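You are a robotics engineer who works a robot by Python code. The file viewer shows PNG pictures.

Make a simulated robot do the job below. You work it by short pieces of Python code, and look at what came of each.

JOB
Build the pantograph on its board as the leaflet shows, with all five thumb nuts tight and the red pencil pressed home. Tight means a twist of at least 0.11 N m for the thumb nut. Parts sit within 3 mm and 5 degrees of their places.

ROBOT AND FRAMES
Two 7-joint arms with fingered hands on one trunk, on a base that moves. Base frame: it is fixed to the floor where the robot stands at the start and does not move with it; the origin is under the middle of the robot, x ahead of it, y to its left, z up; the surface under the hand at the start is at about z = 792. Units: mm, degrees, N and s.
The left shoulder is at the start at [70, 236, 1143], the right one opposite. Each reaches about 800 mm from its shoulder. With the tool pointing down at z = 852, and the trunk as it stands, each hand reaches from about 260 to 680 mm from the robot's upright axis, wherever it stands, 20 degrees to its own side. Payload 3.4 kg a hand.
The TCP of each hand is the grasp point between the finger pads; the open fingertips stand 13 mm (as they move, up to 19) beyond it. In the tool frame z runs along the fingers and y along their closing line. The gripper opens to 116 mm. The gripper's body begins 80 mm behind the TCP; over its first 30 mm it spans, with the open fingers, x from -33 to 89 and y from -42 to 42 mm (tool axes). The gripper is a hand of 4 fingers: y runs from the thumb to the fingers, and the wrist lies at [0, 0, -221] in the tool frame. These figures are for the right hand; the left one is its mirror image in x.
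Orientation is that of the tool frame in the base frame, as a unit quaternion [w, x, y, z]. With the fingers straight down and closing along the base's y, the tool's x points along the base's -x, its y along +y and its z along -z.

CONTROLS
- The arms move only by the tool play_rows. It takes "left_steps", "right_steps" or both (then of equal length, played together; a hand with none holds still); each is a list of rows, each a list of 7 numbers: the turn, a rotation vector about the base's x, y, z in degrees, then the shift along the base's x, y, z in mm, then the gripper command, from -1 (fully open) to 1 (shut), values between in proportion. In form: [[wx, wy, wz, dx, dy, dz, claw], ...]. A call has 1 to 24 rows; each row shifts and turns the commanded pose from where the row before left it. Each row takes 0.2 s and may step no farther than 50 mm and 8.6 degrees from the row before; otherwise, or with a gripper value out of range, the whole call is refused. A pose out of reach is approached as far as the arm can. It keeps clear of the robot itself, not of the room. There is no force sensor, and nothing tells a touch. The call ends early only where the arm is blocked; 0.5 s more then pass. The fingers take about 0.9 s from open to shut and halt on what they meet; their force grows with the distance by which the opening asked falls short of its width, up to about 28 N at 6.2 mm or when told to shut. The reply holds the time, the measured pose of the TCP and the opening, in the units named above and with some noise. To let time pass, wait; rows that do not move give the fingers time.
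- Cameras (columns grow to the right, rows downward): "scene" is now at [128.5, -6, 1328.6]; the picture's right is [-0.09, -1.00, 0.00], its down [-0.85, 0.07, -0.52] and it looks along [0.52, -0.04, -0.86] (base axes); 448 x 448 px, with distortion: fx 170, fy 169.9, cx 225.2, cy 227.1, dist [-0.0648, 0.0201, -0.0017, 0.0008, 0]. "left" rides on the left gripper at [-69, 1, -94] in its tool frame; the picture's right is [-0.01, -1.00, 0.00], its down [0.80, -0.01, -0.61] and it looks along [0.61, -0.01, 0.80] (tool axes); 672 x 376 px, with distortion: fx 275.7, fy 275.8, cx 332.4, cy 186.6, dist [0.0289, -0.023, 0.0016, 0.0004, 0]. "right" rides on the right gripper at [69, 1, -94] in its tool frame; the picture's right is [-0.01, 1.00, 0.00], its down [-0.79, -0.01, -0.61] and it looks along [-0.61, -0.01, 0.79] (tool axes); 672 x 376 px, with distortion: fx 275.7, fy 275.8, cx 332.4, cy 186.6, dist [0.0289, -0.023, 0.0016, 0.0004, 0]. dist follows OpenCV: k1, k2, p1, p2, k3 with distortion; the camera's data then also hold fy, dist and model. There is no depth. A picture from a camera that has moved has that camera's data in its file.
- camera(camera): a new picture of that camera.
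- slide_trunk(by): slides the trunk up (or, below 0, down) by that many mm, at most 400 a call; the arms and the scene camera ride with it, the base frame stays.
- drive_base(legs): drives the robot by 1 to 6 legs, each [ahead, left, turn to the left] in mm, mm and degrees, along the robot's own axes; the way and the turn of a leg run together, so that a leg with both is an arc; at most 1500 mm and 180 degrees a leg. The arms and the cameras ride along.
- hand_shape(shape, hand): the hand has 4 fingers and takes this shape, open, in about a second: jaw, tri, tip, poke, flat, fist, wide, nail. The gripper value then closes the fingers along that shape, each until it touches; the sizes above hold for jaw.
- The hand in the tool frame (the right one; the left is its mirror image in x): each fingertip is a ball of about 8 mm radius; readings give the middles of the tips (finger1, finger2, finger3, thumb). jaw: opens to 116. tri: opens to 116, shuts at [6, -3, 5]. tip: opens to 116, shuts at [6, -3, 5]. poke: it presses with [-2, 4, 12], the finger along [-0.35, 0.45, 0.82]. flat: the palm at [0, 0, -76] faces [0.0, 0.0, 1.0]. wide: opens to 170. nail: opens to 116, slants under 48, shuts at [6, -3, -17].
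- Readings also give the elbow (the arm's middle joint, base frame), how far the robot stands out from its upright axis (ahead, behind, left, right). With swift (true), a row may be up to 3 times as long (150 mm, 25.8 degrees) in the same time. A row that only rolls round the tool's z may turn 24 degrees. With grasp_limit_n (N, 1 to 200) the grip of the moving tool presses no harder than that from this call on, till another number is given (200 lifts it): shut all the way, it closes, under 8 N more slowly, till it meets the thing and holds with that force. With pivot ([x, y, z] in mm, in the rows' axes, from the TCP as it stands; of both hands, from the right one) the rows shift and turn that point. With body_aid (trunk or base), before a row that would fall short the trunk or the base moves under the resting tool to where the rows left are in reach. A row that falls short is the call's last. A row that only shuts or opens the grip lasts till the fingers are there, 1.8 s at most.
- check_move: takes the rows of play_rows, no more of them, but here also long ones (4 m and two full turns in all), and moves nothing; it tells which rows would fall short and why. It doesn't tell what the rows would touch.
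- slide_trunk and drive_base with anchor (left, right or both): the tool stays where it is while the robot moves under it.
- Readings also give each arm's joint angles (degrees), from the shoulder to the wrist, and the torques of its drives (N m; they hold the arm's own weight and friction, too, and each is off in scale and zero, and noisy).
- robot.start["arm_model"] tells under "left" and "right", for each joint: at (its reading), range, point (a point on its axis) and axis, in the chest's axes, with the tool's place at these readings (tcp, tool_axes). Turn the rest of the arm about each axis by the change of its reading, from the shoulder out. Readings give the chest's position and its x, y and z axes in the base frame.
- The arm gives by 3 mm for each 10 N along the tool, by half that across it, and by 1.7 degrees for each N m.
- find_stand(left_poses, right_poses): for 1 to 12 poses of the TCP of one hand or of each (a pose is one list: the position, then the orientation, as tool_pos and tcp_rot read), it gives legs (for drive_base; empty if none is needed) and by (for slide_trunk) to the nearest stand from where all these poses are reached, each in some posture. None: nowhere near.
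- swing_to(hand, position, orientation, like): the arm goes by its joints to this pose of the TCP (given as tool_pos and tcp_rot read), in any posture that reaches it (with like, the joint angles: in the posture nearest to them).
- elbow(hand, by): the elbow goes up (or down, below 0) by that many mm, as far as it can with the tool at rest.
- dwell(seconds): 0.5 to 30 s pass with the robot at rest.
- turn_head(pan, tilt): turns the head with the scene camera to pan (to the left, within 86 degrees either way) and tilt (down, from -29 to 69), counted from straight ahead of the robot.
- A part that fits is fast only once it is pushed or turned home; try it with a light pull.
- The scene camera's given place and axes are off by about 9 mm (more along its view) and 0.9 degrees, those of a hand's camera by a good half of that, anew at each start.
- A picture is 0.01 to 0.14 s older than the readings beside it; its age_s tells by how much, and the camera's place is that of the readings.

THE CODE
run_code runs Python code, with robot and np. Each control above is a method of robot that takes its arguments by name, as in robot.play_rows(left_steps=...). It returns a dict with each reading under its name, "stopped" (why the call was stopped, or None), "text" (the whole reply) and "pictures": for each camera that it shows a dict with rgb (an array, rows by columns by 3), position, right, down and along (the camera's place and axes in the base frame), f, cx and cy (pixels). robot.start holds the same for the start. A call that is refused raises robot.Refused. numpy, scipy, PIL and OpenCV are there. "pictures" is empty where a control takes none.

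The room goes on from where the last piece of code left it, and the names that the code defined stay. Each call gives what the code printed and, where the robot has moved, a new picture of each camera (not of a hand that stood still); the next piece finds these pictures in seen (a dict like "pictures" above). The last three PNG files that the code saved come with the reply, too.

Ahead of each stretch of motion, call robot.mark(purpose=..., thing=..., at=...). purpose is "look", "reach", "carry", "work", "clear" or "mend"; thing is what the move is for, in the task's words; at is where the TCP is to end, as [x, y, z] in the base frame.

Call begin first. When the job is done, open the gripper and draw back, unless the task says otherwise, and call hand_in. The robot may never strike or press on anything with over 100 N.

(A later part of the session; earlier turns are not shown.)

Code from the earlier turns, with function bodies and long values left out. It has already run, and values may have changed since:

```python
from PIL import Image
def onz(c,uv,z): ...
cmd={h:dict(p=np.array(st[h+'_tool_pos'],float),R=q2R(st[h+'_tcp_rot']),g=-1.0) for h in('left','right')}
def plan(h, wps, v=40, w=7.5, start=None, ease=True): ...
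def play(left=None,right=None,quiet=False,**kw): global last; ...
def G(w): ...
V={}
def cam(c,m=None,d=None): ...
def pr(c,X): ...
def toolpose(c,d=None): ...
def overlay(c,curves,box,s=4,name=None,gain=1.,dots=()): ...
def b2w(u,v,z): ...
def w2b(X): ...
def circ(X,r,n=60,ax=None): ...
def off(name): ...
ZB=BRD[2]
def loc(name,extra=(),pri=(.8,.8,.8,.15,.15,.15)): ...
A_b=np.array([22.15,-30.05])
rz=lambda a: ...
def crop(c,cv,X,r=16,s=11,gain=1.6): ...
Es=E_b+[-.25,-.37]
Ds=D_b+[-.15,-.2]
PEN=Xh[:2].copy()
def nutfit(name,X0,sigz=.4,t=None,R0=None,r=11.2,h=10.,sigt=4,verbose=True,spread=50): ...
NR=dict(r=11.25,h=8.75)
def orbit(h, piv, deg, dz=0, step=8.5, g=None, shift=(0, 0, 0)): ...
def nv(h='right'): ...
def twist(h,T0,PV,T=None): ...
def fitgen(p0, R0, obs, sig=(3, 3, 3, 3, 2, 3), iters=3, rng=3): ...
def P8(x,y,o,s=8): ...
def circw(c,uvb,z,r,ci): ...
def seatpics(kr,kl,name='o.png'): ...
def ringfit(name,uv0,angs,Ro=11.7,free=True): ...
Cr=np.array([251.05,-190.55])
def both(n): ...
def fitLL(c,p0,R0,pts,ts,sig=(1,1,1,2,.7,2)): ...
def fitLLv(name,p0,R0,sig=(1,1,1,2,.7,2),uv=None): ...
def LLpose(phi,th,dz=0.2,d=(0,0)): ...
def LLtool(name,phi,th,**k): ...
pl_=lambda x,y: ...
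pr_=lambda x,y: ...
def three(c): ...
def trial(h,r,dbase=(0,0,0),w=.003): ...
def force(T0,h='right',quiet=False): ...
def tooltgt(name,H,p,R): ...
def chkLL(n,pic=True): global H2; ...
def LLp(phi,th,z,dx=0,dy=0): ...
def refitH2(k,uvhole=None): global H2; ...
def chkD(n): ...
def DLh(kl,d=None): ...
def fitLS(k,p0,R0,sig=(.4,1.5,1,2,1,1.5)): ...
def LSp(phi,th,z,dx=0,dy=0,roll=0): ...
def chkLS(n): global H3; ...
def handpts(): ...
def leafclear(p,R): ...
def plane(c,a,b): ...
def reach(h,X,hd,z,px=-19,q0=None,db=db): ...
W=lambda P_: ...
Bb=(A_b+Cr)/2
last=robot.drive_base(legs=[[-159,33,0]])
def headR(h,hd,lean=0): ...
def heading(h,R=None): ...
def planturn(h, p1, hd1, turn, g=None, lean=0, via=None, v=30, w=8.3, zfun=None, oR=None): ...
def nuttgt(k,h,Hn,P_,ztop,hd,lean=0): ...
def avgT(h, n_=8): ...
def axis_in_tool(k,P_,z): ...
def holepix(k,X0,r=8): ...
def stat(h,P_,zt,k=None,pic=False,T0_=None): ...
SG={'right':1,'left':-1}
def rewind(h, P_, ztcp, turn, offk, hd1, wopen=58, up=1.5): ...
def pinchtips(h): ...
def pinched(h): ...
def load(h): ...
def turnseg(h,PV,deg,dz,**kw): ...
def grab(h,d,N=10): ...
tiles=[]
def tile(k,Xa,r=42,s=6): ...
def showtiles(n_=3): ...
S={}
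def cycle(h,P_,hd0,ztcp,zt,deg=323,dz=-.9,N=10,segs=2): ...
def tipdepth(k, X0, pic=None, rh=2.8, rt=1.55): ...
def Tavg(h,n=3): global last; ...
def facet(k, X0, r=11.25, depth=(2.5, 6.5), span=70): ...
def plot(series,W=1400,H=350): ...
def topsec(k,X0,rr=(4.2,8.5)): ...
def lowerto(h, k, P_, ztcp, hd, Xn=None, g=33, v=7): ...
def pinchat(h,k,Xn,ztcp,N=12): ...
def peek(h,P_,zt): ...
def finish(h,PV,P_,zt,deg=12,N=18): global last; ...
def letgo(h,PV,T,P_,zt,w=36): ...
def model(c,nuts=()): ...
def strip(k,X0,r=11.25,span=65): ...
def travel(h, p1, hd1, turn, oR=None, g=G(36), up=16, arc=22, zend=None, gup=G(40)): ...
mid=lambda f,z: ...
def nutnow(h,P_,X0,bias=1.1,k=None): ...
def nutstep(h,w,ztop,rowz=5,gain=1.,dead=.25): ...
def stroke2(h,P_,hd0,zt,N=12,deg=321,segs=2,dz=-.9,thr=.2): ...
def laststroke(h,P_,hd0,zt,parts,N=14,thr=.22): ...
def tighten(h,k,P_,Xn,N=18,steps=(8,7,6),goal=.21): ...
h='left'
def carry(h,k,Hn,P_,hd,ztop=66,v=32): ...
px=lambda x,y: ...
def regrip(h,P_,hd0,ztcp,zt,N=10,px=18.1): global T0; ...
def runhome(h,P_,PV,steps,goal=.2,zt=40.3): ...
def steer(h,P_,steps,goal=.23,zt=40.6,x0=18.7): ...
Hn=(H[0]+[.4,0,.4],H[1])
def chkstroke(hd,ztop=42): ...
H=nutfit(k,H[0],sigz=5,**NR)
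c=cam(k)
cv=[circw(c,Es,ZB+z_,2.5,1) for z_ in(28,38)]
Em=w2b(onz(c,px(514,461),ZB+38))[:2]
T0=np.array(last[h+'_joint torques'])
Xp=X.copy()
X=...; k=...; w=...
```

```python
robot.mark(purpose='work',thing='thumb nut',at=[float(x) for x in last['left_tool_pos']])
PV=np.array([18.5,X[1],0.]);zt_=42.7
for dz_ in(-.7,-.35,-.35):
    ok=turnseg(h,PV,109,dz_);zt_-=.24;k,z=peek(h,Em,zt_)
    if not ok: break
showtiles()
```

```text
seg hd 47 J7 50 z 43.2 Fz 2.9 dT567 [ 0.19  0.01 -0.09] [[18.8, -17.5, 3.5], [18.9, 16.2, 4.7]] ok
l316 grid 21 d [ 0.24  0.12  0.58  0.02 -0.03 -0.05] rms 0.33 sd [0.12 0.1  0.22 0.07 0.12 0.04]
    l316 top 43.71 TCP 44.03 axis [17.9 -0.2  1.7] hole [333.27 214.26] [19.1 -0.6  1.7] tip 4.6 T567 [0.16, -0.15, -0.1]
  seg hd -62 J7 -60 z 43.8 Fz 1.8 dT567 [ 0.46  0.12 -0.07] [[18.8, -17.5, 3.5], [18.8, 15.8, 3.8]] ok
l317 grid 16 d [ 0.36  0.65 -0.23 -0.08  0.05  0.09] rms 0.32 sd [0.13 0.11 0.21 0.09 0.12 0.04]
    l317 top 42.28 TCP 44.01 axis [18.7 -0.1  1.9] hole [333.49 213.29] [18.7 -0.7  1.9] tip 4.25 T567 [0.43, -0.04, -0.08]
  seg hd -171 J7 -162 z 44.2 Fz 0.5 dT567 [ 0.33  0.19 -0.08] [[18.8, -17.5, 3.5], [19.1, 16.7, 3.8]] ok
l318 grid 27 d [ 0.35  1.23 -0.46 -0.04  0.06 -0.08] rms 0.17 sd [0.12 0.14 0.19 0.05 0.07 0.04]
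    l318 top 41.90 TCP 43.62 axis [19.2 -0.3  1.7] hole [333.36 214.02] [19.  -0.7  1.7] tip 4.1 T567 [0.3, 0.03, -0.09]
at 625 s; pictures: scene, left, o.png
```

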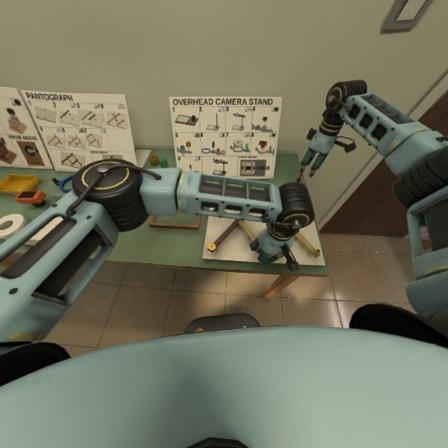

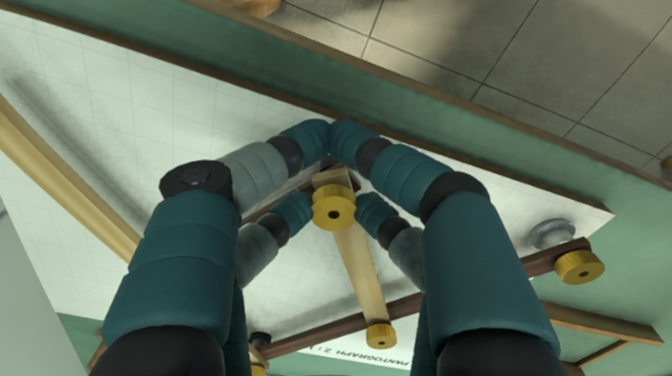

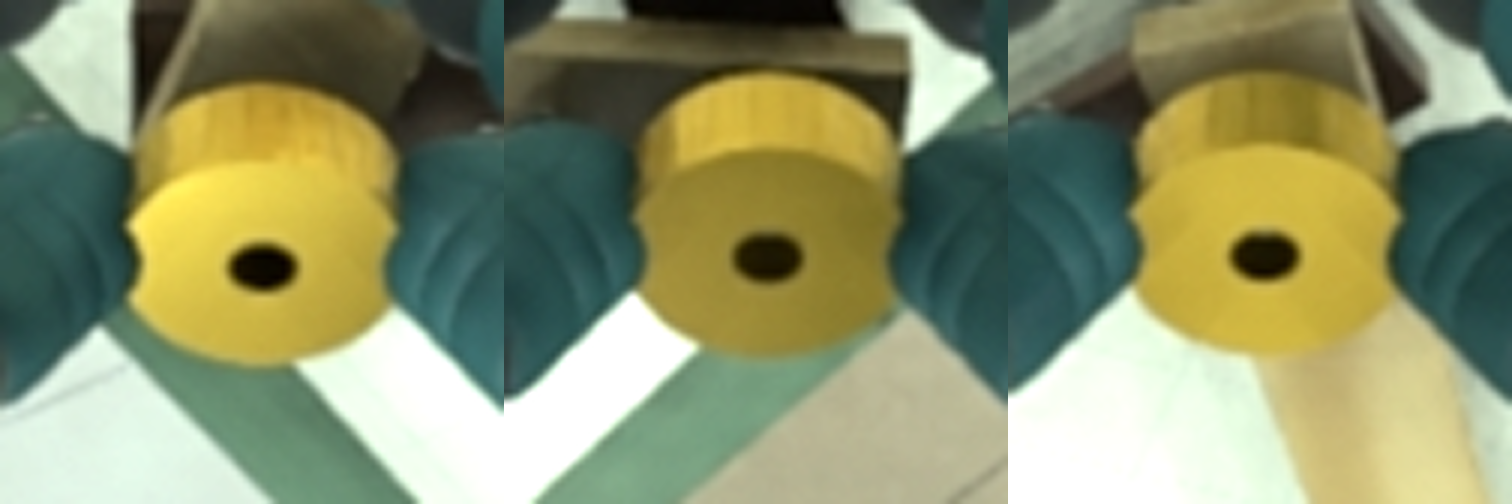

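```python
S['off']=off('l314');tiles.clear()
PV=stroke2(h,Em,156,41.9,N=10,deg=327,dz=-1.0)
showtiles()
```

```text
l319 grid 17 d [-0.12  0.8  -0.31 -0.07 -0.02  0.01] rms 0.19 sd [0.16 0.19 0.24 0.07 0.09 0.06]
l319 hd 156 J7 163 axis in tool [17.87  0.05  2.83] hole px [332.2 210.2] top 41.61 side [0.04 0.15] TCP 44.73 
    F [0. 0. 0.] T [0.07, -0.09, -0.1] tips [[19.1, 25.1, 4.0], [18.9, -25.0, 4.2]]
  tip 4.25 [17.48 -0.11  2.83]
  pinch [[18.7, -18.6, 4.8], [19.0, 14.5, 3.6]] z 43.3 ok
  seg hd -7 J7 -6 z 42.6 Fz -1.7 dT567 [ 0.71 -0.04  0.  ] [[18.7, -18.6, 4.8], [19.0, 14.5, 3.6]] ok
l320 grid 21 d [-0.18  0.59 -0.    0.01 -0.01 -0.03] rms 0.21 sd [0.1  0.12 0.08 0.07 0.12 0.03]
    l320 top 42.80 TCP 42.86 axis [17.3  0.2  1.4] hole [334.2  213.14] [18.1 -1.1  1.4] tip 3.6 T567 [0.78, -0.13, -0.1]
  seg hd -171 J7 -163 z 42.7 Fz -0.2 dT567 [-0.01  0.08  0.  ] [[18.8, -16.8, 4.3], [18.8, 16.0, 3.7]] ok
l321 grid 20 d [ 0.06  0.81  0.33  0.02 -0.01 -0.04] rms 0.18 sd [0.14 0.16 0.24 0.06 0.08 0.05]
    l321 top 42.27 TCP 42.72 axis [18.   0.   1.6] hole [333.28 213.65] [18.6 -0.6  1.6] tip 3.0 T567 [0.06, -0.01, -0.1]
at 641 s; pictures: scene, left, o.png
```

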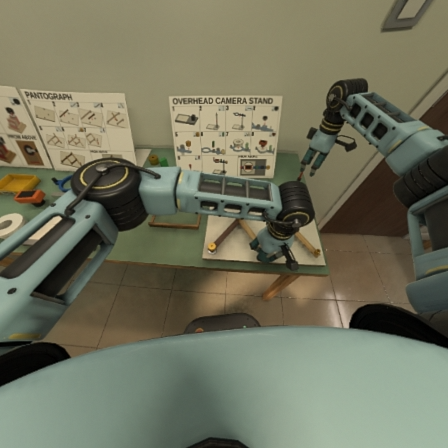

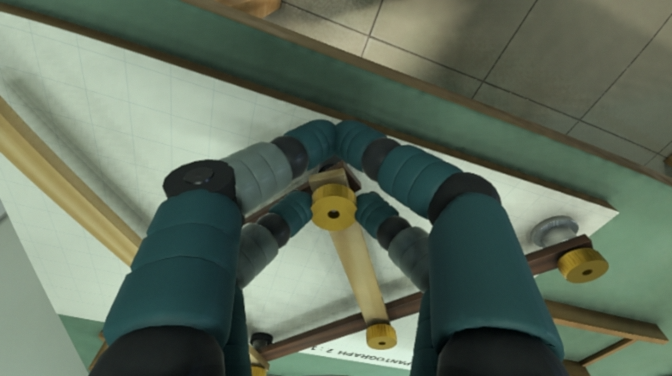

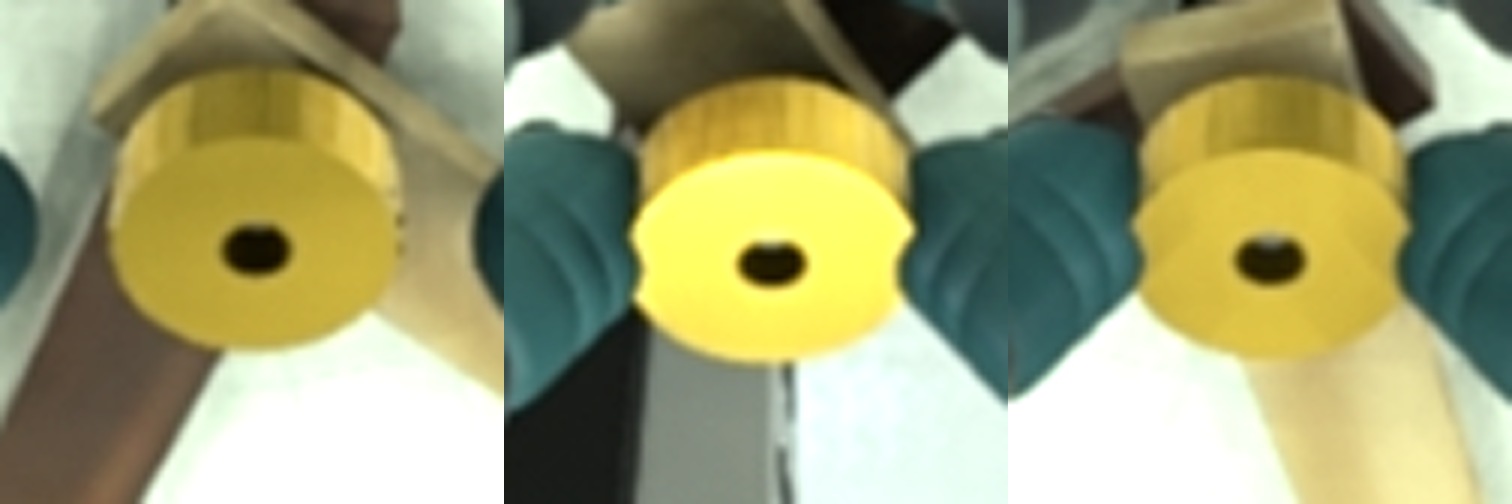

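```python
PV=stroke2(h,Em,156,41.2,N=10,deg=327,dz=-.5)
showtiles()
```

```text
l322 grid 13 d [ 0.13  0.57 -0.41 -0.04 -0.02  0.01] rms 0.17 sd [0.17 0.2  0.27 0.07 0.1  0.06]
l322 hd 156 J7 162 axis in tool [18.43 -0.61  2.71] hole px [333.9 212.1] top 41.47 side [0.08 0.31] TCP 43.86 
    F [0. 0. 0.] T [0.09, -0.02, -0.08] tips [[19.2, 21.6, 4.1], [19.1, -21.5, 3.3]]
  tip 2.9 [18.37 -0.94  2.71]
  pinch [[18.6, -18.3, 3.5], [18.8, 14.7, 3.9]] z 42.7 ok
  seg hd -7 J7 -7 z 41.7 Fz -1.7 dT567 [-0.04 -0.13 -0.03] [[18.6, -18.3, 3.5], [18.8, 14.7, 3.9]] ok
l323 grid 22 d [ 0.02  0.9   0.66 -0.02 -0.    0.  ] rms 0.22 sd [0.1  0.12 0.08 0.07 0.12 0.03]
    l323 top 41.51 TCP 43.02 axis [18.8 -1.1  2.3] hole [335.34 213.02] [18.8 -1.6  2.3] tip 2.55 T567 [0.05, -0.15, -0.11]
  seg hd -171 J7 -163 z 42.1 Fz -1.6 dT567 [0.12 0.38 0.03] [[18.6, -18.3, 3.5], [18.8, 14.7, 3.9]] ok
l324 grid 21 d [-0.12  1.15  0.21 -0.08  0.09  0.02] rms 0.19 sd [0.14 0.16 0.24 0.06 0.08 0.05]
    l324 top 42.06 TCP 42.61 axis [17.7  0.1  2.1] hole [334.29 212.98] [18.7 -1.1  2.1] tip 2.45 T567 [0.21, 0.36, -0.05]
at 662 s; pictures: scene, o.png
```

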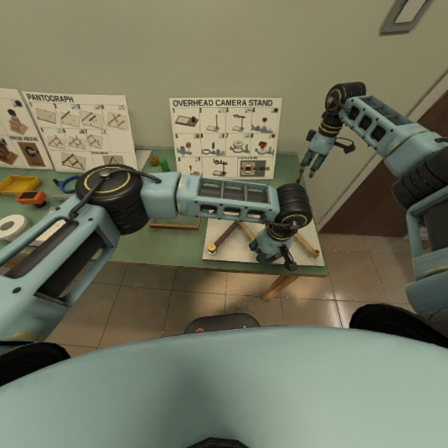

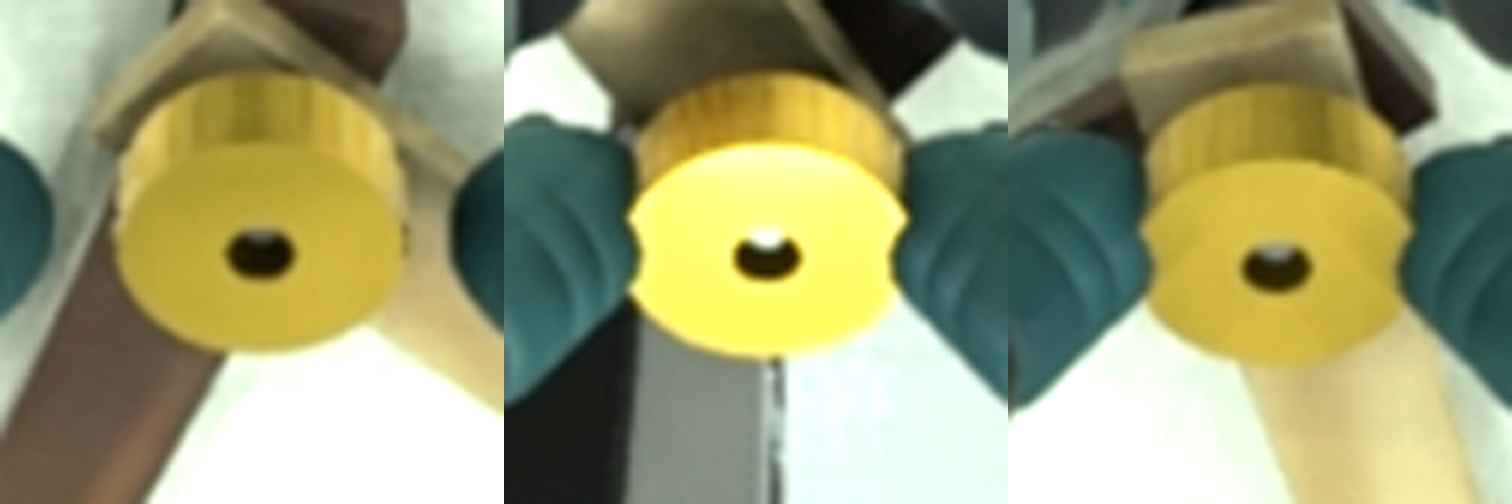

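```python
def steer2(h,P_,steps,goal=.23,zt=40.6,x0=18.7):
    ks=[peek(h,P_,zt)[0]];T=None
    for deg in steps:
        Xh=tipdepth(ks[-1],axis_in_tool(ks[-1],P_,zt))[3];e=Xh[0]+x0*SG[h]
        sh=cmd[h]['R'].apply([np.clip(.55*e,-1.2,1.2),0,0]);sh[2]=0;PV=np.array([-x0*SG[h],Xh[1],0])
        play(**{h:orbit(h,PV,-deg,shift=sh)},quiet=True);T=np.array(last[h+'_joint torques'])
        if twist(h,T0,PV,T)[3]>.13: T=Tavg(h,3)
        tw=twist(h,T0,PV,T)
        print('e %.1f J7'%e,last[h+'_joint angles'][6],'twist',tw.round(2),T[4:].round(2),pinchtips(h));ks.append(peek(h,P_,zt)[0])
        if tw[3]>goal or not pinched(h) or np.hypot(T[4]-T0[4],T[5]-T0[5])>1.7 or abs(last[h+'_joint angles'][6])>164: break
    Image.fromarray(np.vstack([strip(k_,np.array([-19*SG[h],0,1.8])) for k_ in ks])).save('a.png')
    return PV,T,ks
PV=regrip(h,Em,-8,42.9,40.8,21,px=18.5)
if PV is not None:
    T0[6]=-.07
    k,z=peek(h,Em,40.8);Xh=tipdepth(k,axis_in_tool(k,Em,40.8))[3];sh=cmd[h]['R'].apply([np.clip(.5*(Xh[0]-18.7),-1.2,1.2),0,0]);sh[2]=0
    play(left=orbit(h,np.array([18.7,Xh[1],0]),-76,dz=-.1,shift=sh),quiet=True);print(last['left_joint torques'],pinchtips(h))
    if pinched(h): PV,T,ks=steer2(h,Em,[17]+[8.5]*8)
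showtiles(4)
```

```text
l325 grid 17 d [-0.32  0.64 -0.36  0.02 -0.   -0.03] rms 0.12 sd [0.11 0.12 0.09 0.08 0.13 0.04]
l325 hd -8 J7 -7 axis in tool [18.26 -0.22  2.37] hole px [332.  212.2] top 40.99 side [-0.   0.2] TCP 43.33 
    F [0. 0. 0.] T [-0.06, -0.14, -0.05] tips [[18.3, 21.1, 4.0], [19.5, -20.7, 4.5]]
  tip 2.2 [17.58 -0.04  2.37]
  pinch [[19.5, -15.9, 4.0], [19.0, 15.9, 3.8]] z 43.1 ok
l326 grid 21 d [-0.32  0.7  -0.31  0.03  0.   -0.06] rms 0.17 sd [0.1  0.12 0.08 0.07 0.12 0.03]
    l326 top 41.40 TCP 43.18 axis [18.3 -0.1  2.2] hole [332.28 211.74] [18.  -0.1  2.2] tip 2.2 T567 [0.0, -0.08, -0.05]
[9.23, -0.65, 7.02, 0.87, -0.11, -0.36, -0.09] [[19.5, -15.9, 4.0], [18.8, 15.5, 4.0]]
l327 grid 28 d [-0.32  1.25  0.6  -0.1  -0.01  0.04] rms 0.26 sd [0.1  0.11 0.17 0.06 0.06 0.03]
    l327 top 40.13 TCP 42.90 axis [19.2 -0.7  2. ] hole [332.64 212.23] [18.1 -0.3  2. ] tip 2.05 T567 [-0.11, -0.36, -0.09]
e -0.6 J7 -96.9 twist [0.27 1.66 0.81 0.11] [-0.02 -0.51 -0.18] [[19.5, -15.9, 4.0], [18.8, 15.5, 4.0]]
l328 grid 23 d [ 0.21  1.24 -0.02 -0.03  0.02 -0.03] rms 0.27 sd [0.09 0.1  0.19 0.07 0.06 0.03]
    l328 top 39.97 TCP 42.61 axis [19.5 -0.8  1.8] hole [332.63 212.6 ] [18.1 -0.3  1.8] tip 2.1 T567 [-0.02, -0.51, -0.18]
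e -0.6 J7 -104.4 twist [1.98 0.54 0.02 0.18] [ 0.4  -0.3  -0.22] [[19.5, -15.9, 4.0], [18.8, 15.5, 4.0]]
l329 grid 21 d [ 0.01  0.44 -0.18 -0.06  0.09  0.03] rms 0.25 sd [0.1  0.11 0.23 0.09 0.08 0.04]
    l329 top 40.73 TCP 43.44 axis [19.4 -0.6  2.6] hole [332.61 212.12] [18.6 -0.3  2.6] tip 1.85 T567 [0.37, -0.31, -0.22]
e -0.1 J7 -112.7 twist [ 0.39  0.28 -0.17  0.19] [ 0.03 -0.2  -0.26] [[19.5, -15.9, 4.0], [18.8, 15.5, 4.0]]
l330 grid 22 d [-0.05  0.41 -0.36 -0.03  0.08  0.04] rms 0.25 sd [0.1  0.11 0.2  0.08 0.08 0.04]
    l330 top 42.05 TCP 43.69 axis [18.8 -1.2  2.9] hole [332.6 212.8] [19.3 -0.3  2.9] tip 1.7 T567 [0.0, -0.24, -0.25]
e 0.6 J7 -121.3 twist [-3.01 -3.17  1.75  0.07] [-0.66  0.63 -0.15] [[19.5, -15.9, 4.0], [18.8, 15.5, 4.0]]
l331 grid 17 d [ 0.04  1.4   0.81  0.01 -0.02  0.  ] rms 0.19 sd [0.11 0.12 0.22 0.09 0.09 0.05]
    l331 top 43.37 TCP 43.24 axis [20.4 -1.3  2.2] hole [333.08 218.17] [22.2 -0.6  2.2] tip 1.95 T567 [-0.66, 0.63, -0.15]
e 3.5 J7 -128.8 twist [-6.69 -5.95  1.72  0.17] [-1.44  1.35 -0.25] [[19.5, -15.9, 4.0], [18.8, 15.5, 4.0]]
l332 grid 14 d [ 0.59  1.51 -0.45 -0.06  0.02 -0.02] rms 0.13 sd [0.13 0.13 0.24 0.08 0.09 0.05]
    l332 top 43.73 TCP 43.53 axis [20.4 -0.9  2.5] hole [332.95 218.57] [22.7 -0.5  2.5] tip 2.1 T567 [-1.52, 1.39, -0.25]
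at 681 s; pictures: scene, left, a.png
```

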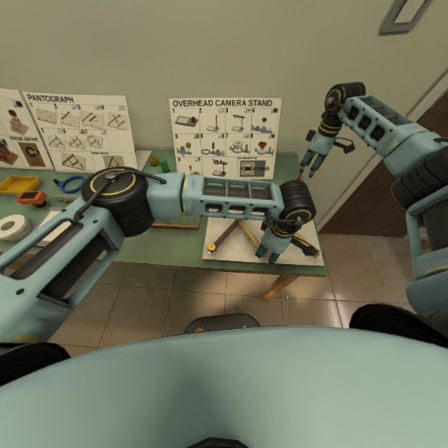

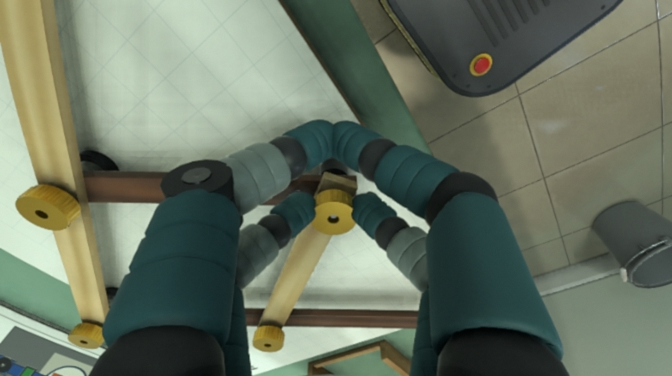

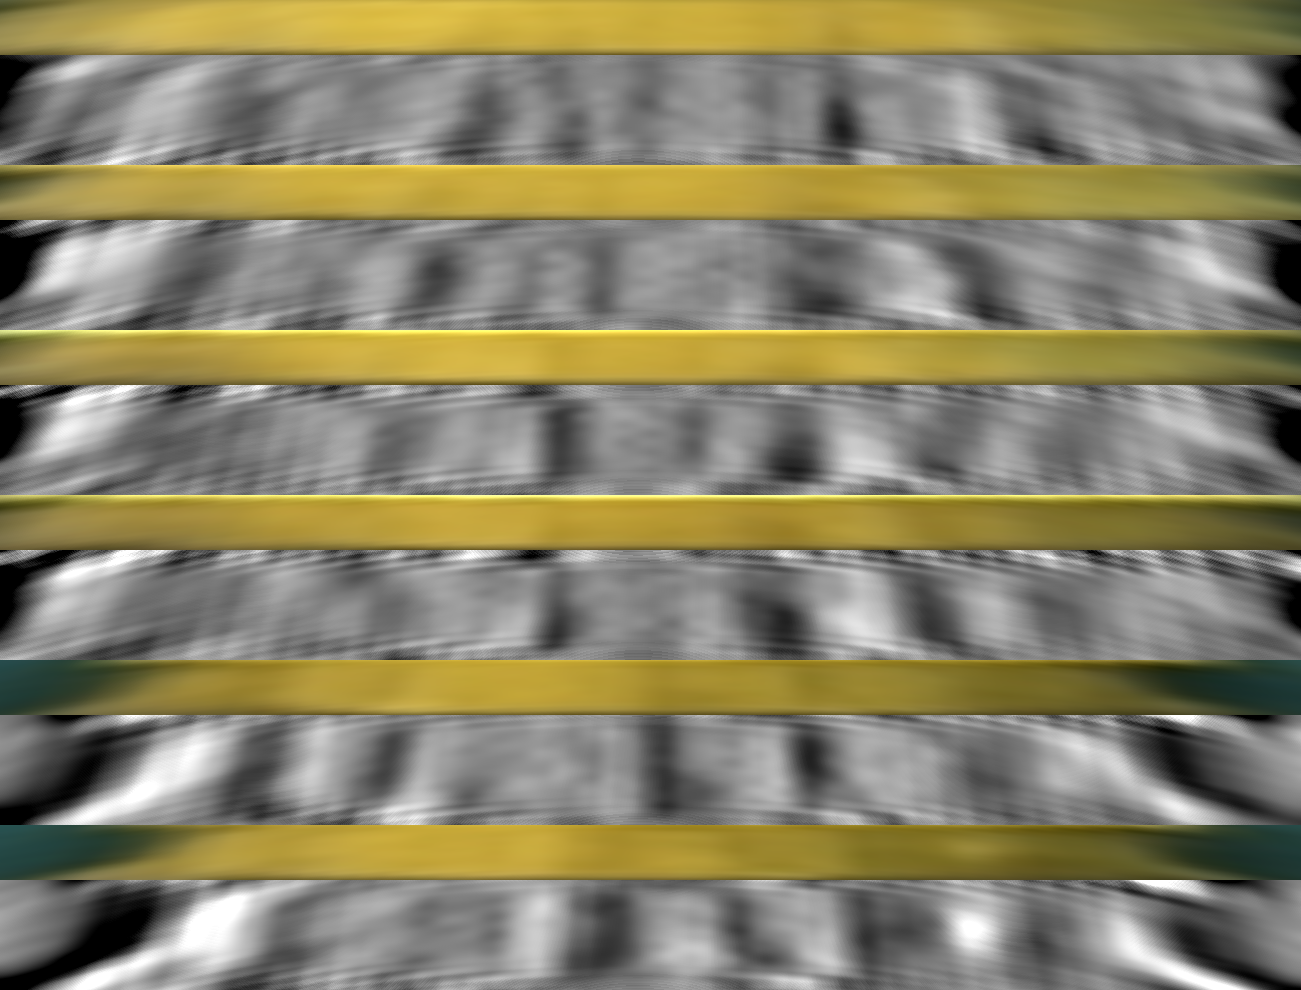

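```python
tiles.clear();k,z=letgo(h,PV,T,Em,40.5,w=34);tiles.clear()
c=cam(k);cv=[circw(c,P_,ZB+z_,11.25,2) for P_,z_ in((Cr,40.3),(Bb,40.3),(Ds,40.3),(Es,40.3),(A_b,34.3))]
Image.fromarray(overlay(c,cv,(0,0,672,376),2.9)).save('a.png');print(heading(h),last['left_joint angles'])
```

```text
free [ 8.62 -0.57  6.52  0.74  0.06 -0.16 -0.06] twist [-7.13 -5.98  1.22  0.18]
l333 grid 18 d [-0.06  1.31 -0.18  0.02  0.01 -0.02] rms 0.19 sd [0.1  0.12 0.18 0.07 0.08 0.05]
    l333 top 41.49 TCP 43.16 axis [17.1 -1.1  2.4] hole [333.32 210.12] [17.1 -0.6  2.4] tip 1.85 T567 [0.06, -0.14, -0.06]
-134.7807014167832 [83.3, -14.6, -96.5, 81.1, -95.4, 83.4, -129.0]
at 683 s; pictures: scene, left, a.png
```

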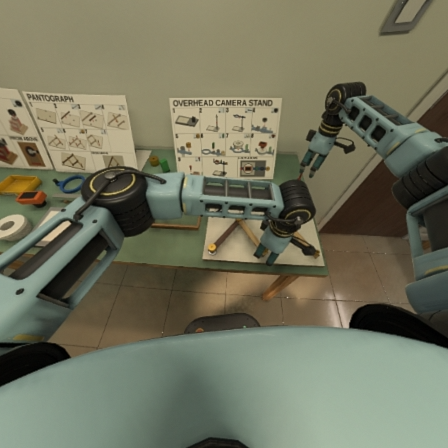

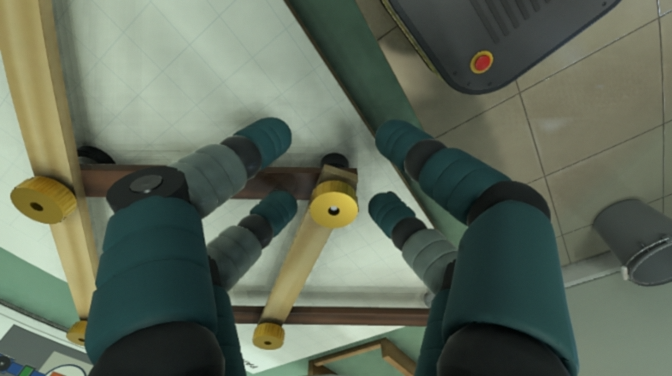

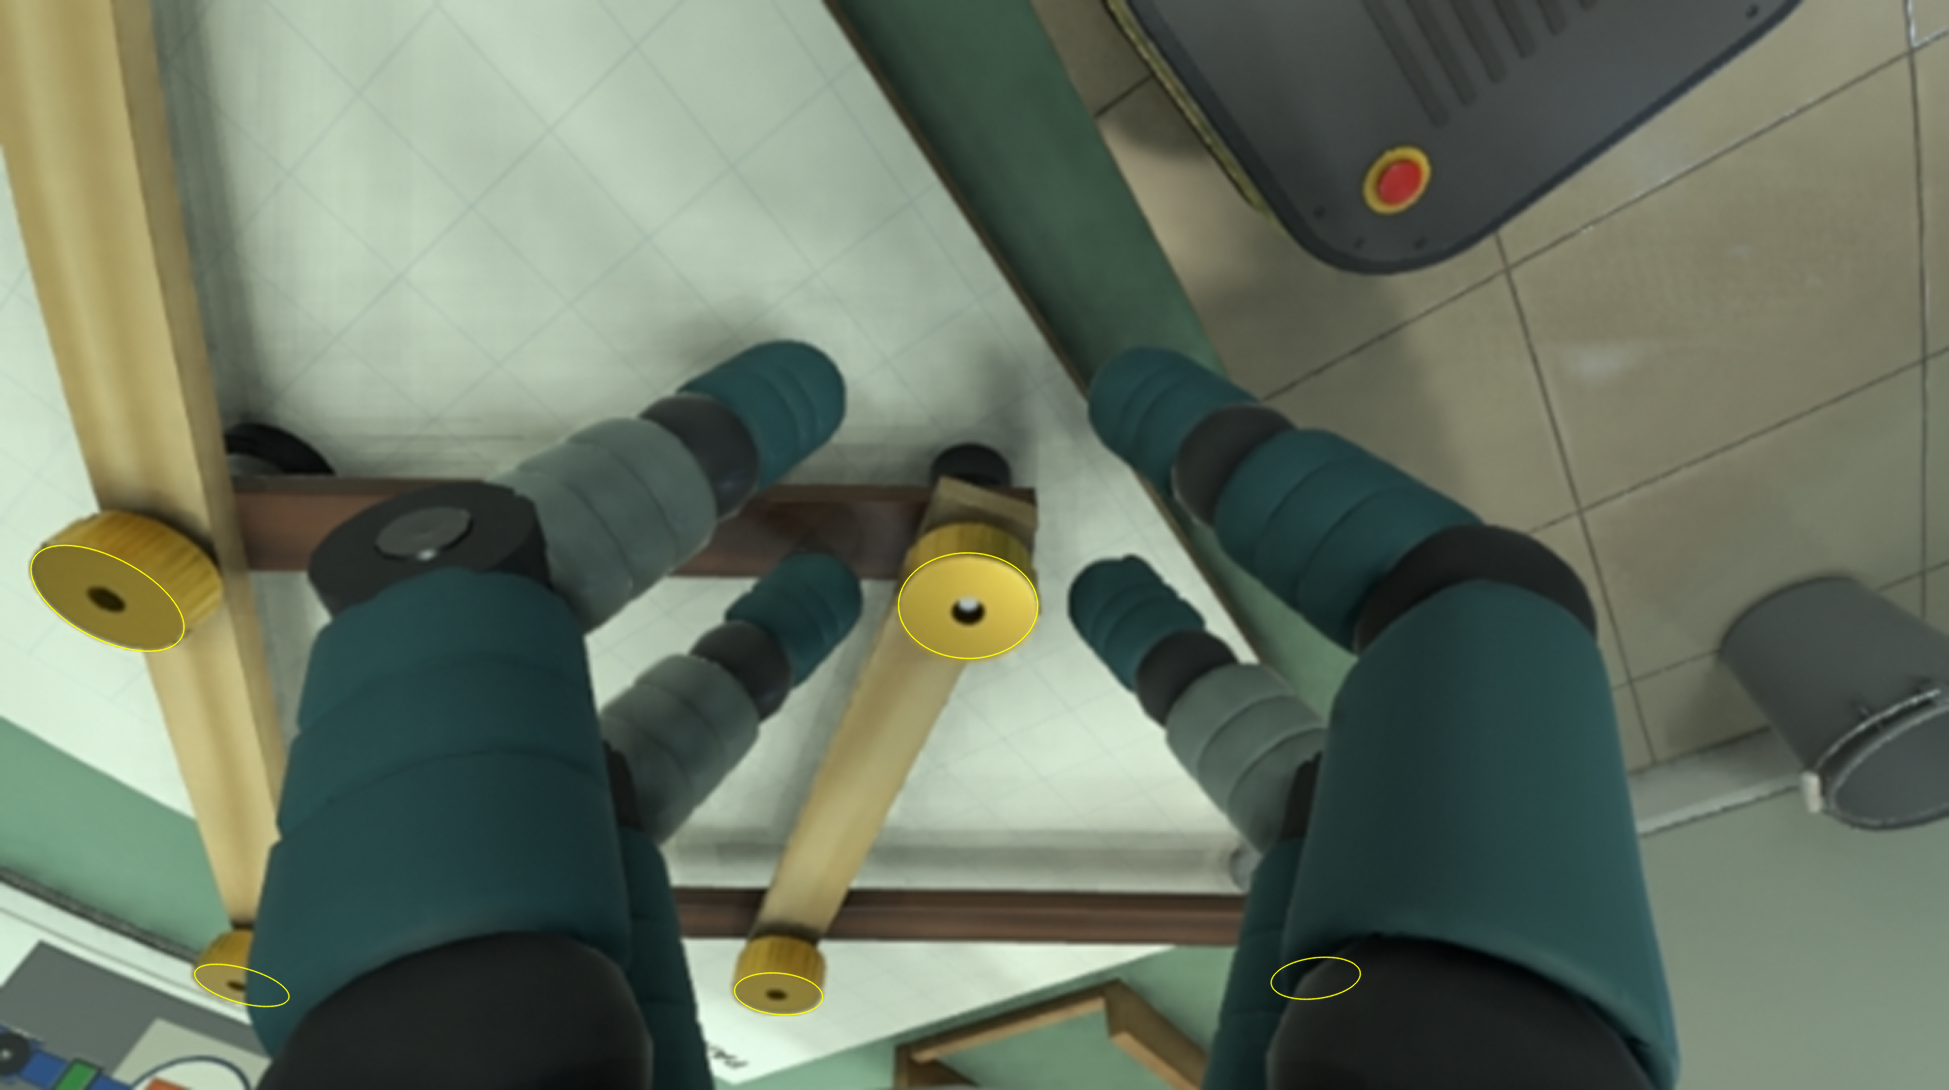

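```python
kP=nv('right');loc(kP)
def pencv(c,P,ztop=874.5,zc=(827,841),lean=(0,0),z0=784):
    ax=lambda z:np.array([P[0]+lean[0]*(z-834),P[1]+lean[1]*(z-834),z])
    return [(pr(c,circ(ax(z),r)),ci) for z,r,ci in((ztop,3.75,1),(zc[1],7.5,2),(zc[0],7.5,2),(815.5,4,4))]
ims=[]
for k_ in [kP,'r118','l263','r218','r240']:
    c=cam(k_);X=np.r_[PEN[:2],845];print(k_,pr(c,X).round(),np.linalg.norm(c['position']-X).round())
    ims.append(crop(c,pencv(c,PEN),X,r=50,s=6,gain=1.7))
ims.append(np.zeros_like(ims[0]));Image.fromarray(np.vstack([np.hstack(ims[:3]),np.hstack(ims[3:])])).save('a.png')
```

```text
r334 grid 33 d [ 0.65  0.43  1.35 -0.02  0.04 -0.05] rms 0.2 sd [0.23 0.17 0.54 0.07 0.11 0.03]
r334 [[331. 149.]] 178.0
r118 [[594.  25.]] 177.0
l263 [[ 47. 347.]] 378.0
r218 [[334. 364.]] 278.0
r240 [[291. 394.]] 307.0
at 683 s; pictures: a.png
```

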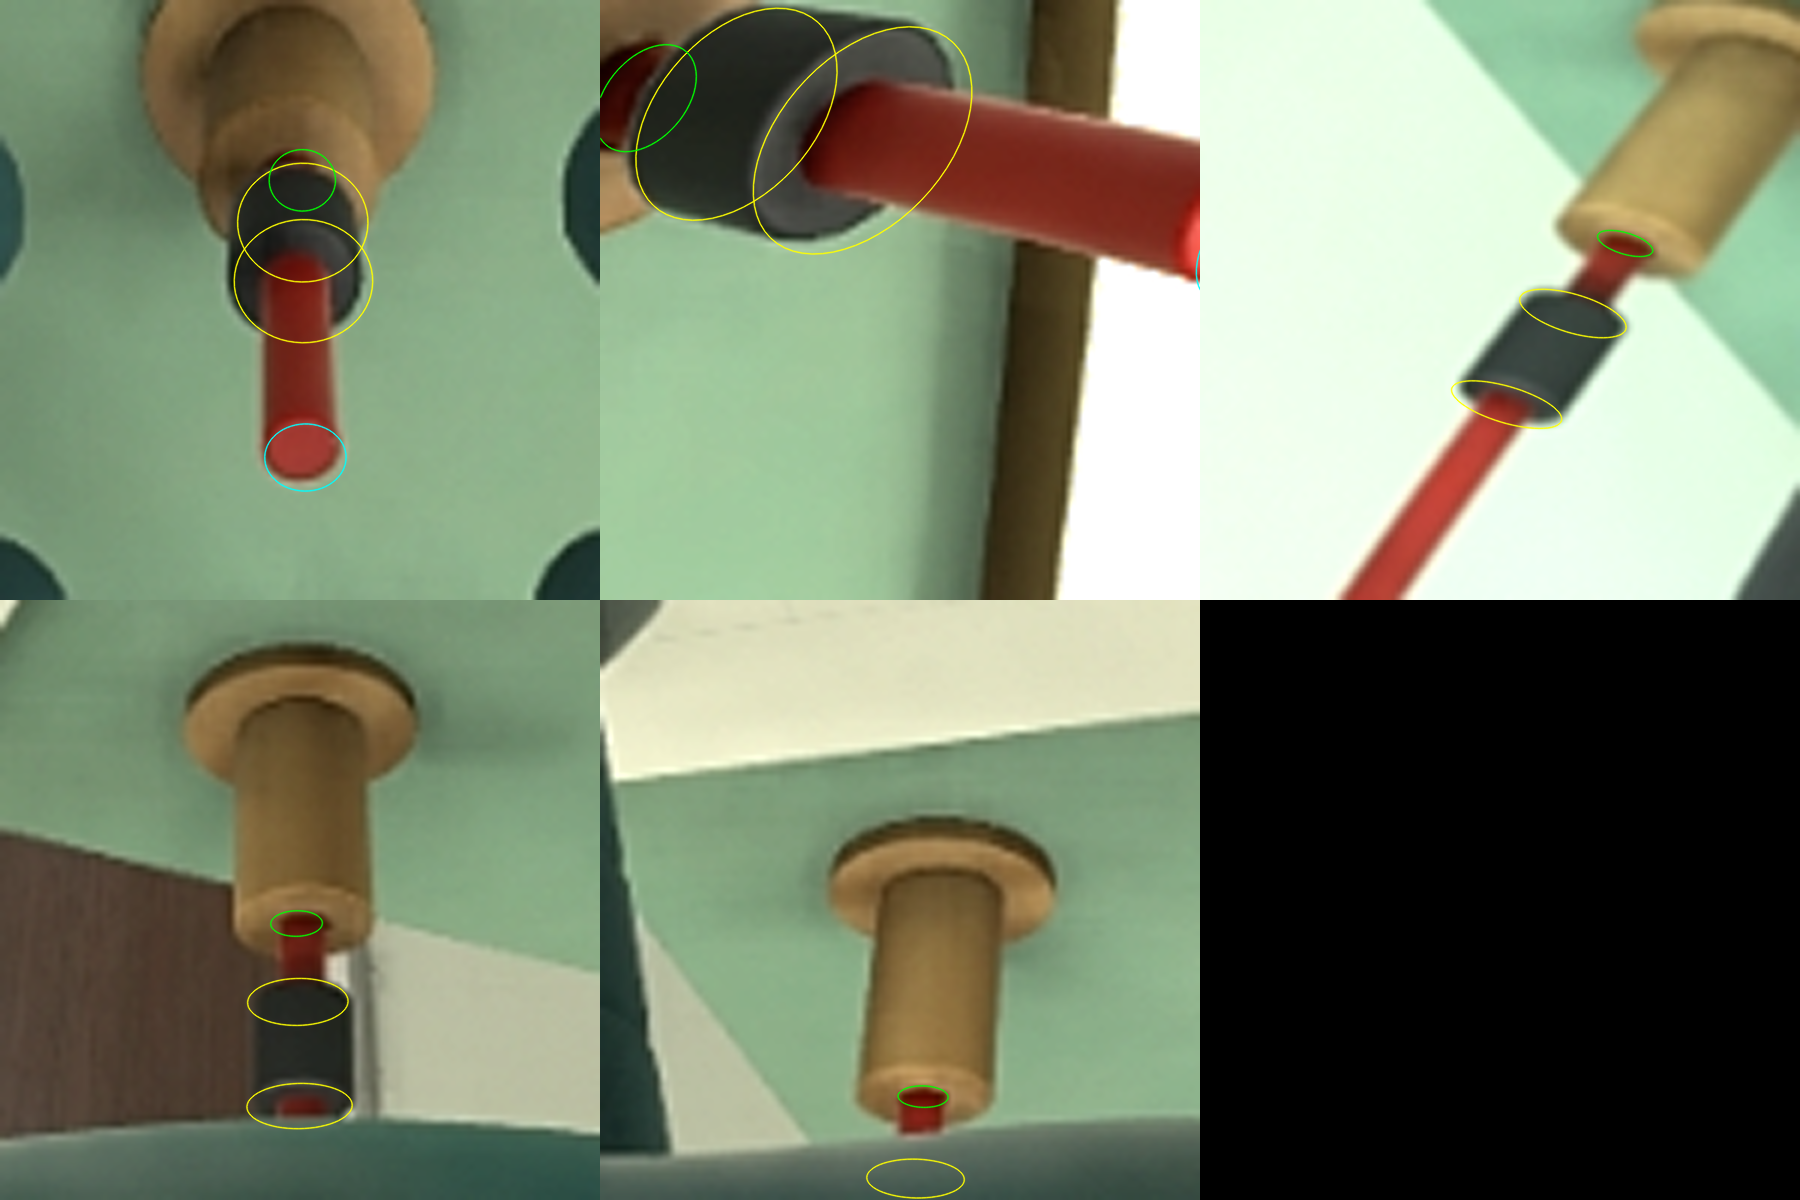

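```python
PEN=np.array([569.0,-414.3]);h='right'
o,oR=off(kP);R1=headR('right',-135);pP=np.r_[PEN,860]-R1.apply([18.9,0,0])+o
p0=cmd['right']['p'];rowsR=plan('right',[(p0+(pP-p0)*[.8,.8,.35],oR*R1,G(34),8),(pP,None,None,7)])
s=cmd['left'];pl0=s['p'].copy()
RL=headR('left',-75)
rowsL=plan('left',[(pl0+[0,0,18],None,G(38)),(pl0+[6,25,62],rz(6)*s['R'],None),(np.array([330,120,935.]),RL,G(45))],36,7.5)
print(len(rowsR),len(rowsL),robot.check_move(left_steps=rowsL)['text'][:60],robot.check_move(right_steps=rowsR)['text'][:60])
robot.mark(purpose='reach',thing='red pencil',at=[float(x) for x in pP-o])
play(left=rowsL,right=rowsR)
k=nv(h);loc(k);c=cam(k);tp,tR=toolpose(V[k]);print(tp,tR.inv().apply(np.r_[PEN,836]-tp))
Image.fromarray(crop(c,pencv(c,PEN,ztop=873.5),np.r_[PEN,838],r=75,s=7,gain=1.7)).save('a.png')
```

```text
10 13 every row is in reach
left fingertips at the last pose, as n every row is in reach
right fingertips at the last pose, as 
left t 686.7 pos [332.  120.6 940.3] err [2.  0.6 5.3] rerr [-0.39 -0.13 -0.46] w 44.0 J [ 91.5  57.5 -82.5 126.8 -84.2  96.1 -96. ] T [7.77, -0.26, 5.93, 0.11, 0.0, -0.15, -0.06] stop None
right t 686.7 pos [ 580.7 -399.4  861.4] err [ 1.93  2.69 11.08] rerr [-0.44 -0.11 -0.21] w 35.3 J [ 83.3  31.2 -80.8  38.7 -98.1  89.   52.1] T [15.99, 0.74, 4.88, 0.45, -0.03, 0.11, -0.01] stop None
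r335 grid 20 d [ 1.12  0.07  0.02 -0.07 -0.   -0.04] rms 0.25 sd [0.25 0.21 0.5  0.07 0.12 0.04]
[ 581.84 -399.41  861.15] [19.59 -1.32 25.17]
at 687 s; pictures: scene, right, left, a.png
```

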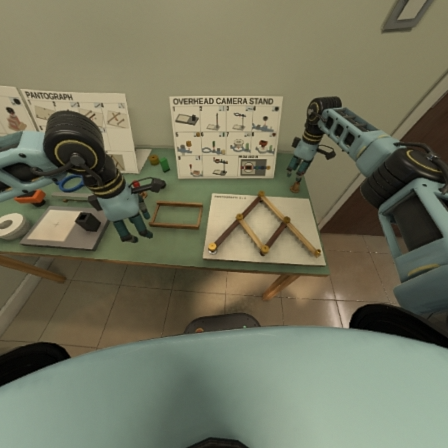

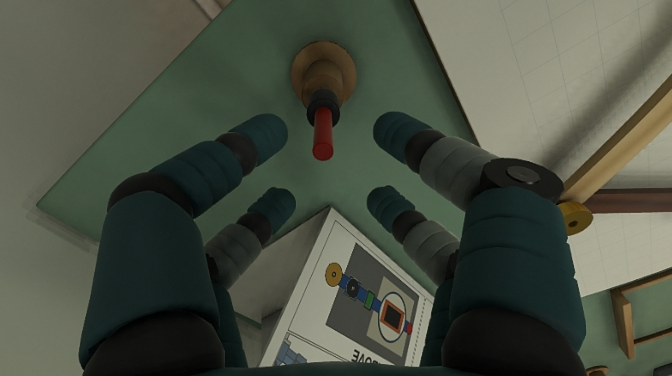

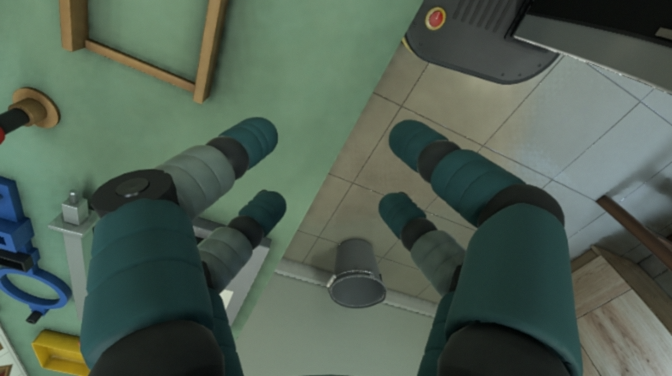

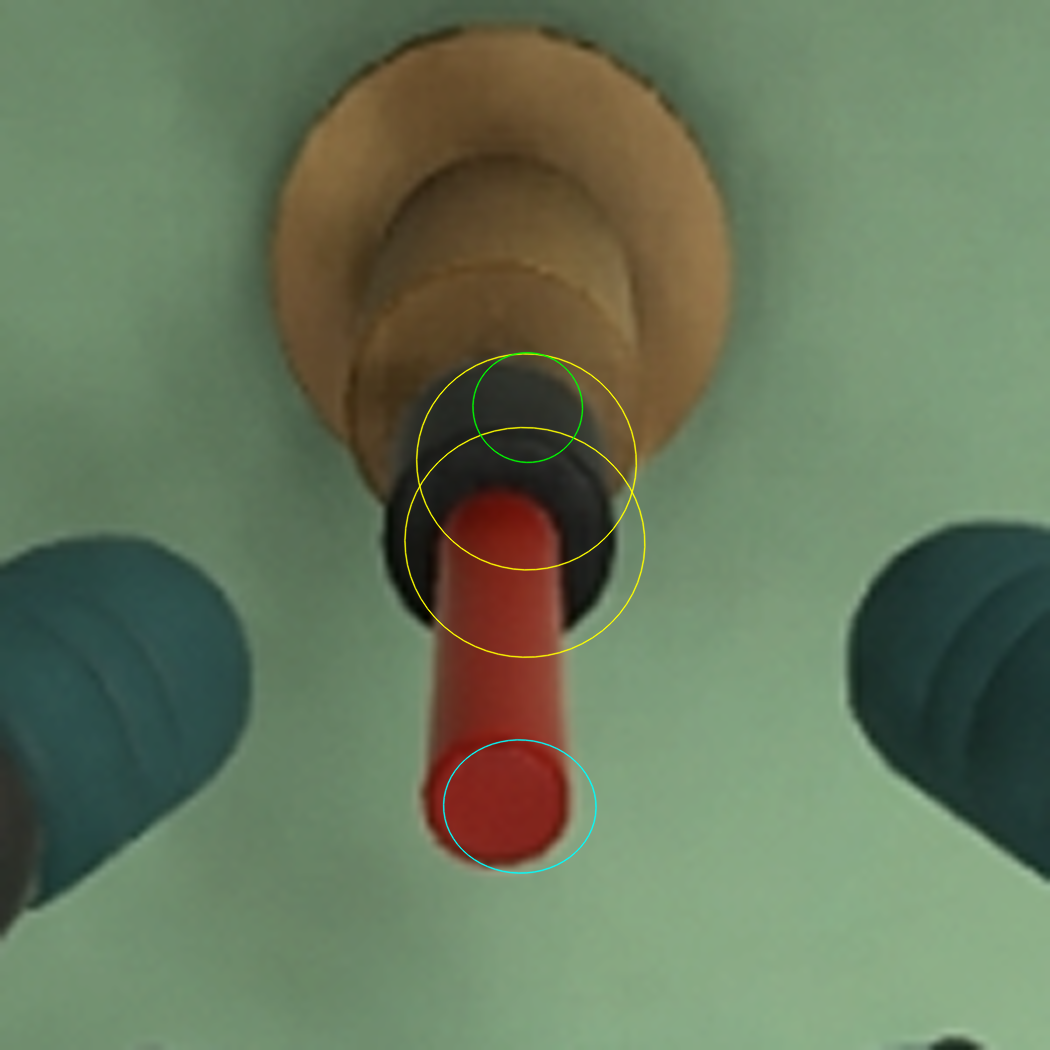

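```python
def cpx(c,X,r,s,x,y):
    u,v=np.round(pr(c,X)[0]).astype(int);u=int(np.clip(u,r,671-r));v=int(np.clip(v,r,375-r));return np.array([u-r+(x+.5)/s-.5,v-r+(y+.5)/s-.5])
Xc=onz(c,cpx(c,np.r_[PEN,838],75,7,500,543),841);Xt=onz(c,cpx(c,np.r_[PEN,838],75,7,496,803),873.5);print(Xc,Xt)
PEN=Xc[:2].copy();Xa=tR.inv().apply(np.r_[PEN,836]-tp);print(Xa)
d=tR.apply([Xa[0]-19.,Xa[1],0])*.9;dz=-(Xa[2]-4.3)
robot.mark(purpose='reach',thing='red pencil',at=[float(x) for x in tp+[d[0],d[1],dz]])
play(right=[[0,0,0,d[0],d[1],dz*.4,G(30)],[0,0,0,0,0,dz*.35,G(26)],[0,0,0,0,0,dz*.25,G(24)]])
k=nv(h);loc(k);c=cam(k);tp,tR=toolpose(V[k]);print(tp,tR.inv().apply(np.r_[PEN,836]-tp),last['right_fingertips'])
Image.fromarray(crop(c,pencv(c,PEN,ztop=873.5),np.r_[PEN,842],r=85,s=6,gain=1.7)).save('a.png')
```

```text
[ 569.92 -415.54  841.  ] [ 569.61 -415.3   873.5 ]
[19.83 -2.85 25.17]
right t 687.9 pos [ 583.1 -401.2  841.4] err [ 3.04  3.23 11.95] rerr [-0.33 -0.07 -0.21] w 23.9 J [ 81.6  29.8 -81.   35.8 -98.2  86.7  50.6] T [15.49, 1.04, 4.89, 0.58, -0.06, -0.03, 0.07] stop None
r336 grid 16 d [ 0.06 -0.12  0.32 -0.13  0.12  0.03] rms 0.2 sd [0.24 0.21 0.49 0.07 0.14 0.04]
[ 583.34 -401.59  841.01] [19.35 -0.29  5.07] [[18.8, 20.7, 4.8], [-18.9, 18.1, 3.7], [-18.8, -19.5, 4.5], [18.5, -20.0, 4.1]]
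at 688 s; pictures: scene, right, a.png
```

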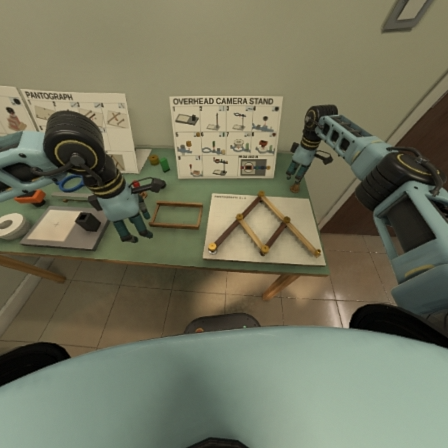

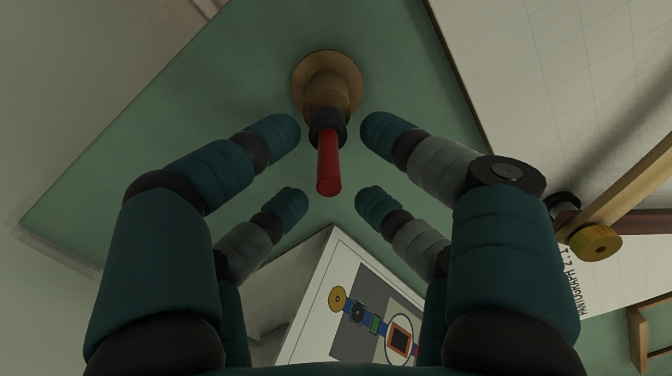

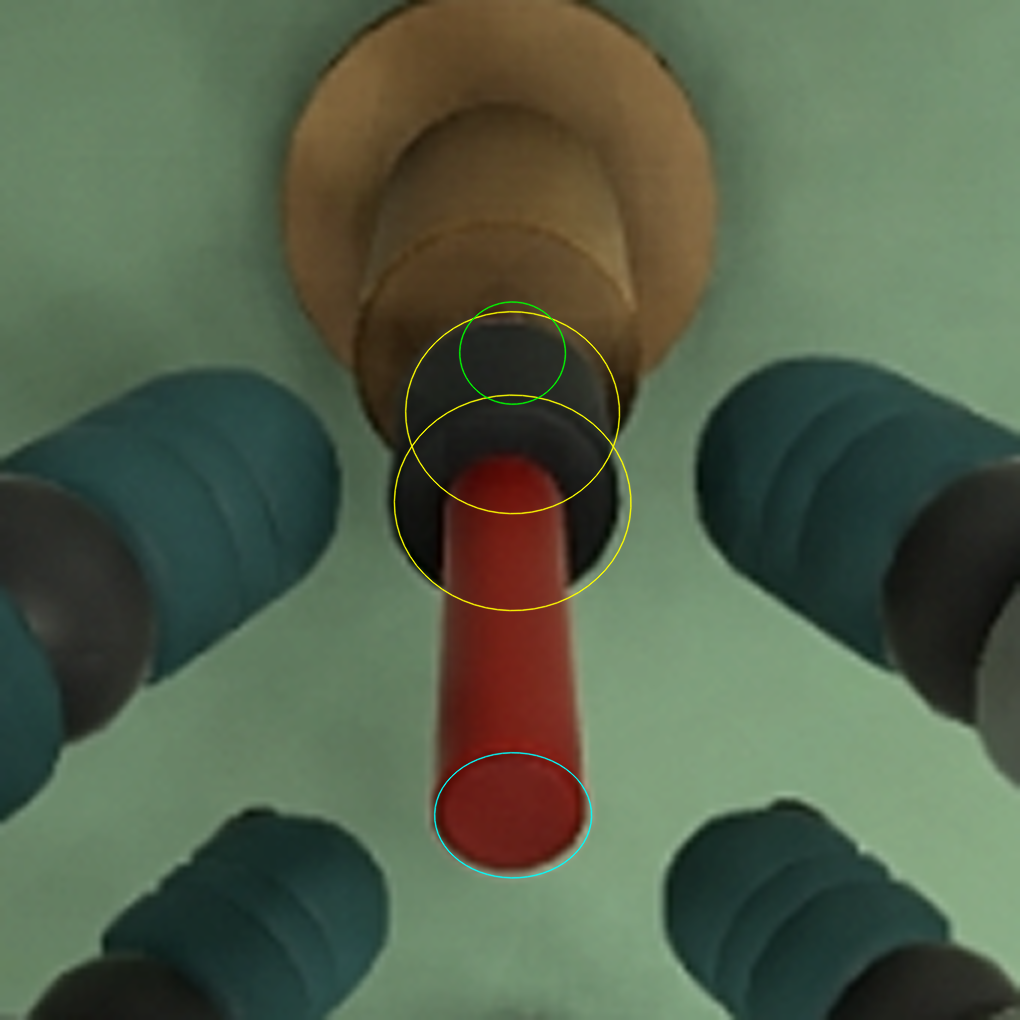

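```python
d=tR.apply([.3,-.4,0])
play(right=[[0,0,0,d[0],d[1],-.5,G(20)],[0,0,0,0,0,0,1.0]],grasp_limit_n=16);print(last['right_fingertips'])
k=nv(h);loc(k);c=cam(k);tp,tR=toolpose(V[k]);print(tp,tR.inv().apply(np.r_[PEN,836]-tp))
Image.fromarray(crop(c,pencv(c,PEN,ztop=873.5),np.r_[PEN,842],r=85,s=6,gain=1.7)).save('a.png')
```

```text
right t 689.2 pos [ 583.  -401.1  841.5] err [ 2.86  3.82 12.55] rerr [-0.33 -0.07 -0.21] w 11.9 J [ 81.6  29.8 -81.   35.9 -98.2  86.7  50.6] T [15.64, 2.26, 4.42, 0.62, -0.03, 0.03, 0.07] stop None
[[18.7, 15.6, 3.8], [-19.2, 7.7, 4.2], [-18.7, -7.2, 5.4], [18.7, -17.8, 5.7]]
r337 grid 17 d [ 0.11 -0.17  0.24 -0.12  0.11  0.02] rms 0.2 sd [0.23 0.21 0.48 0.07 0.13 0.04]
[ 583.29 -401.59  840.99] [19.31 -0.33  5.04]
at 689 s; pictures: scene, right, a.png
```

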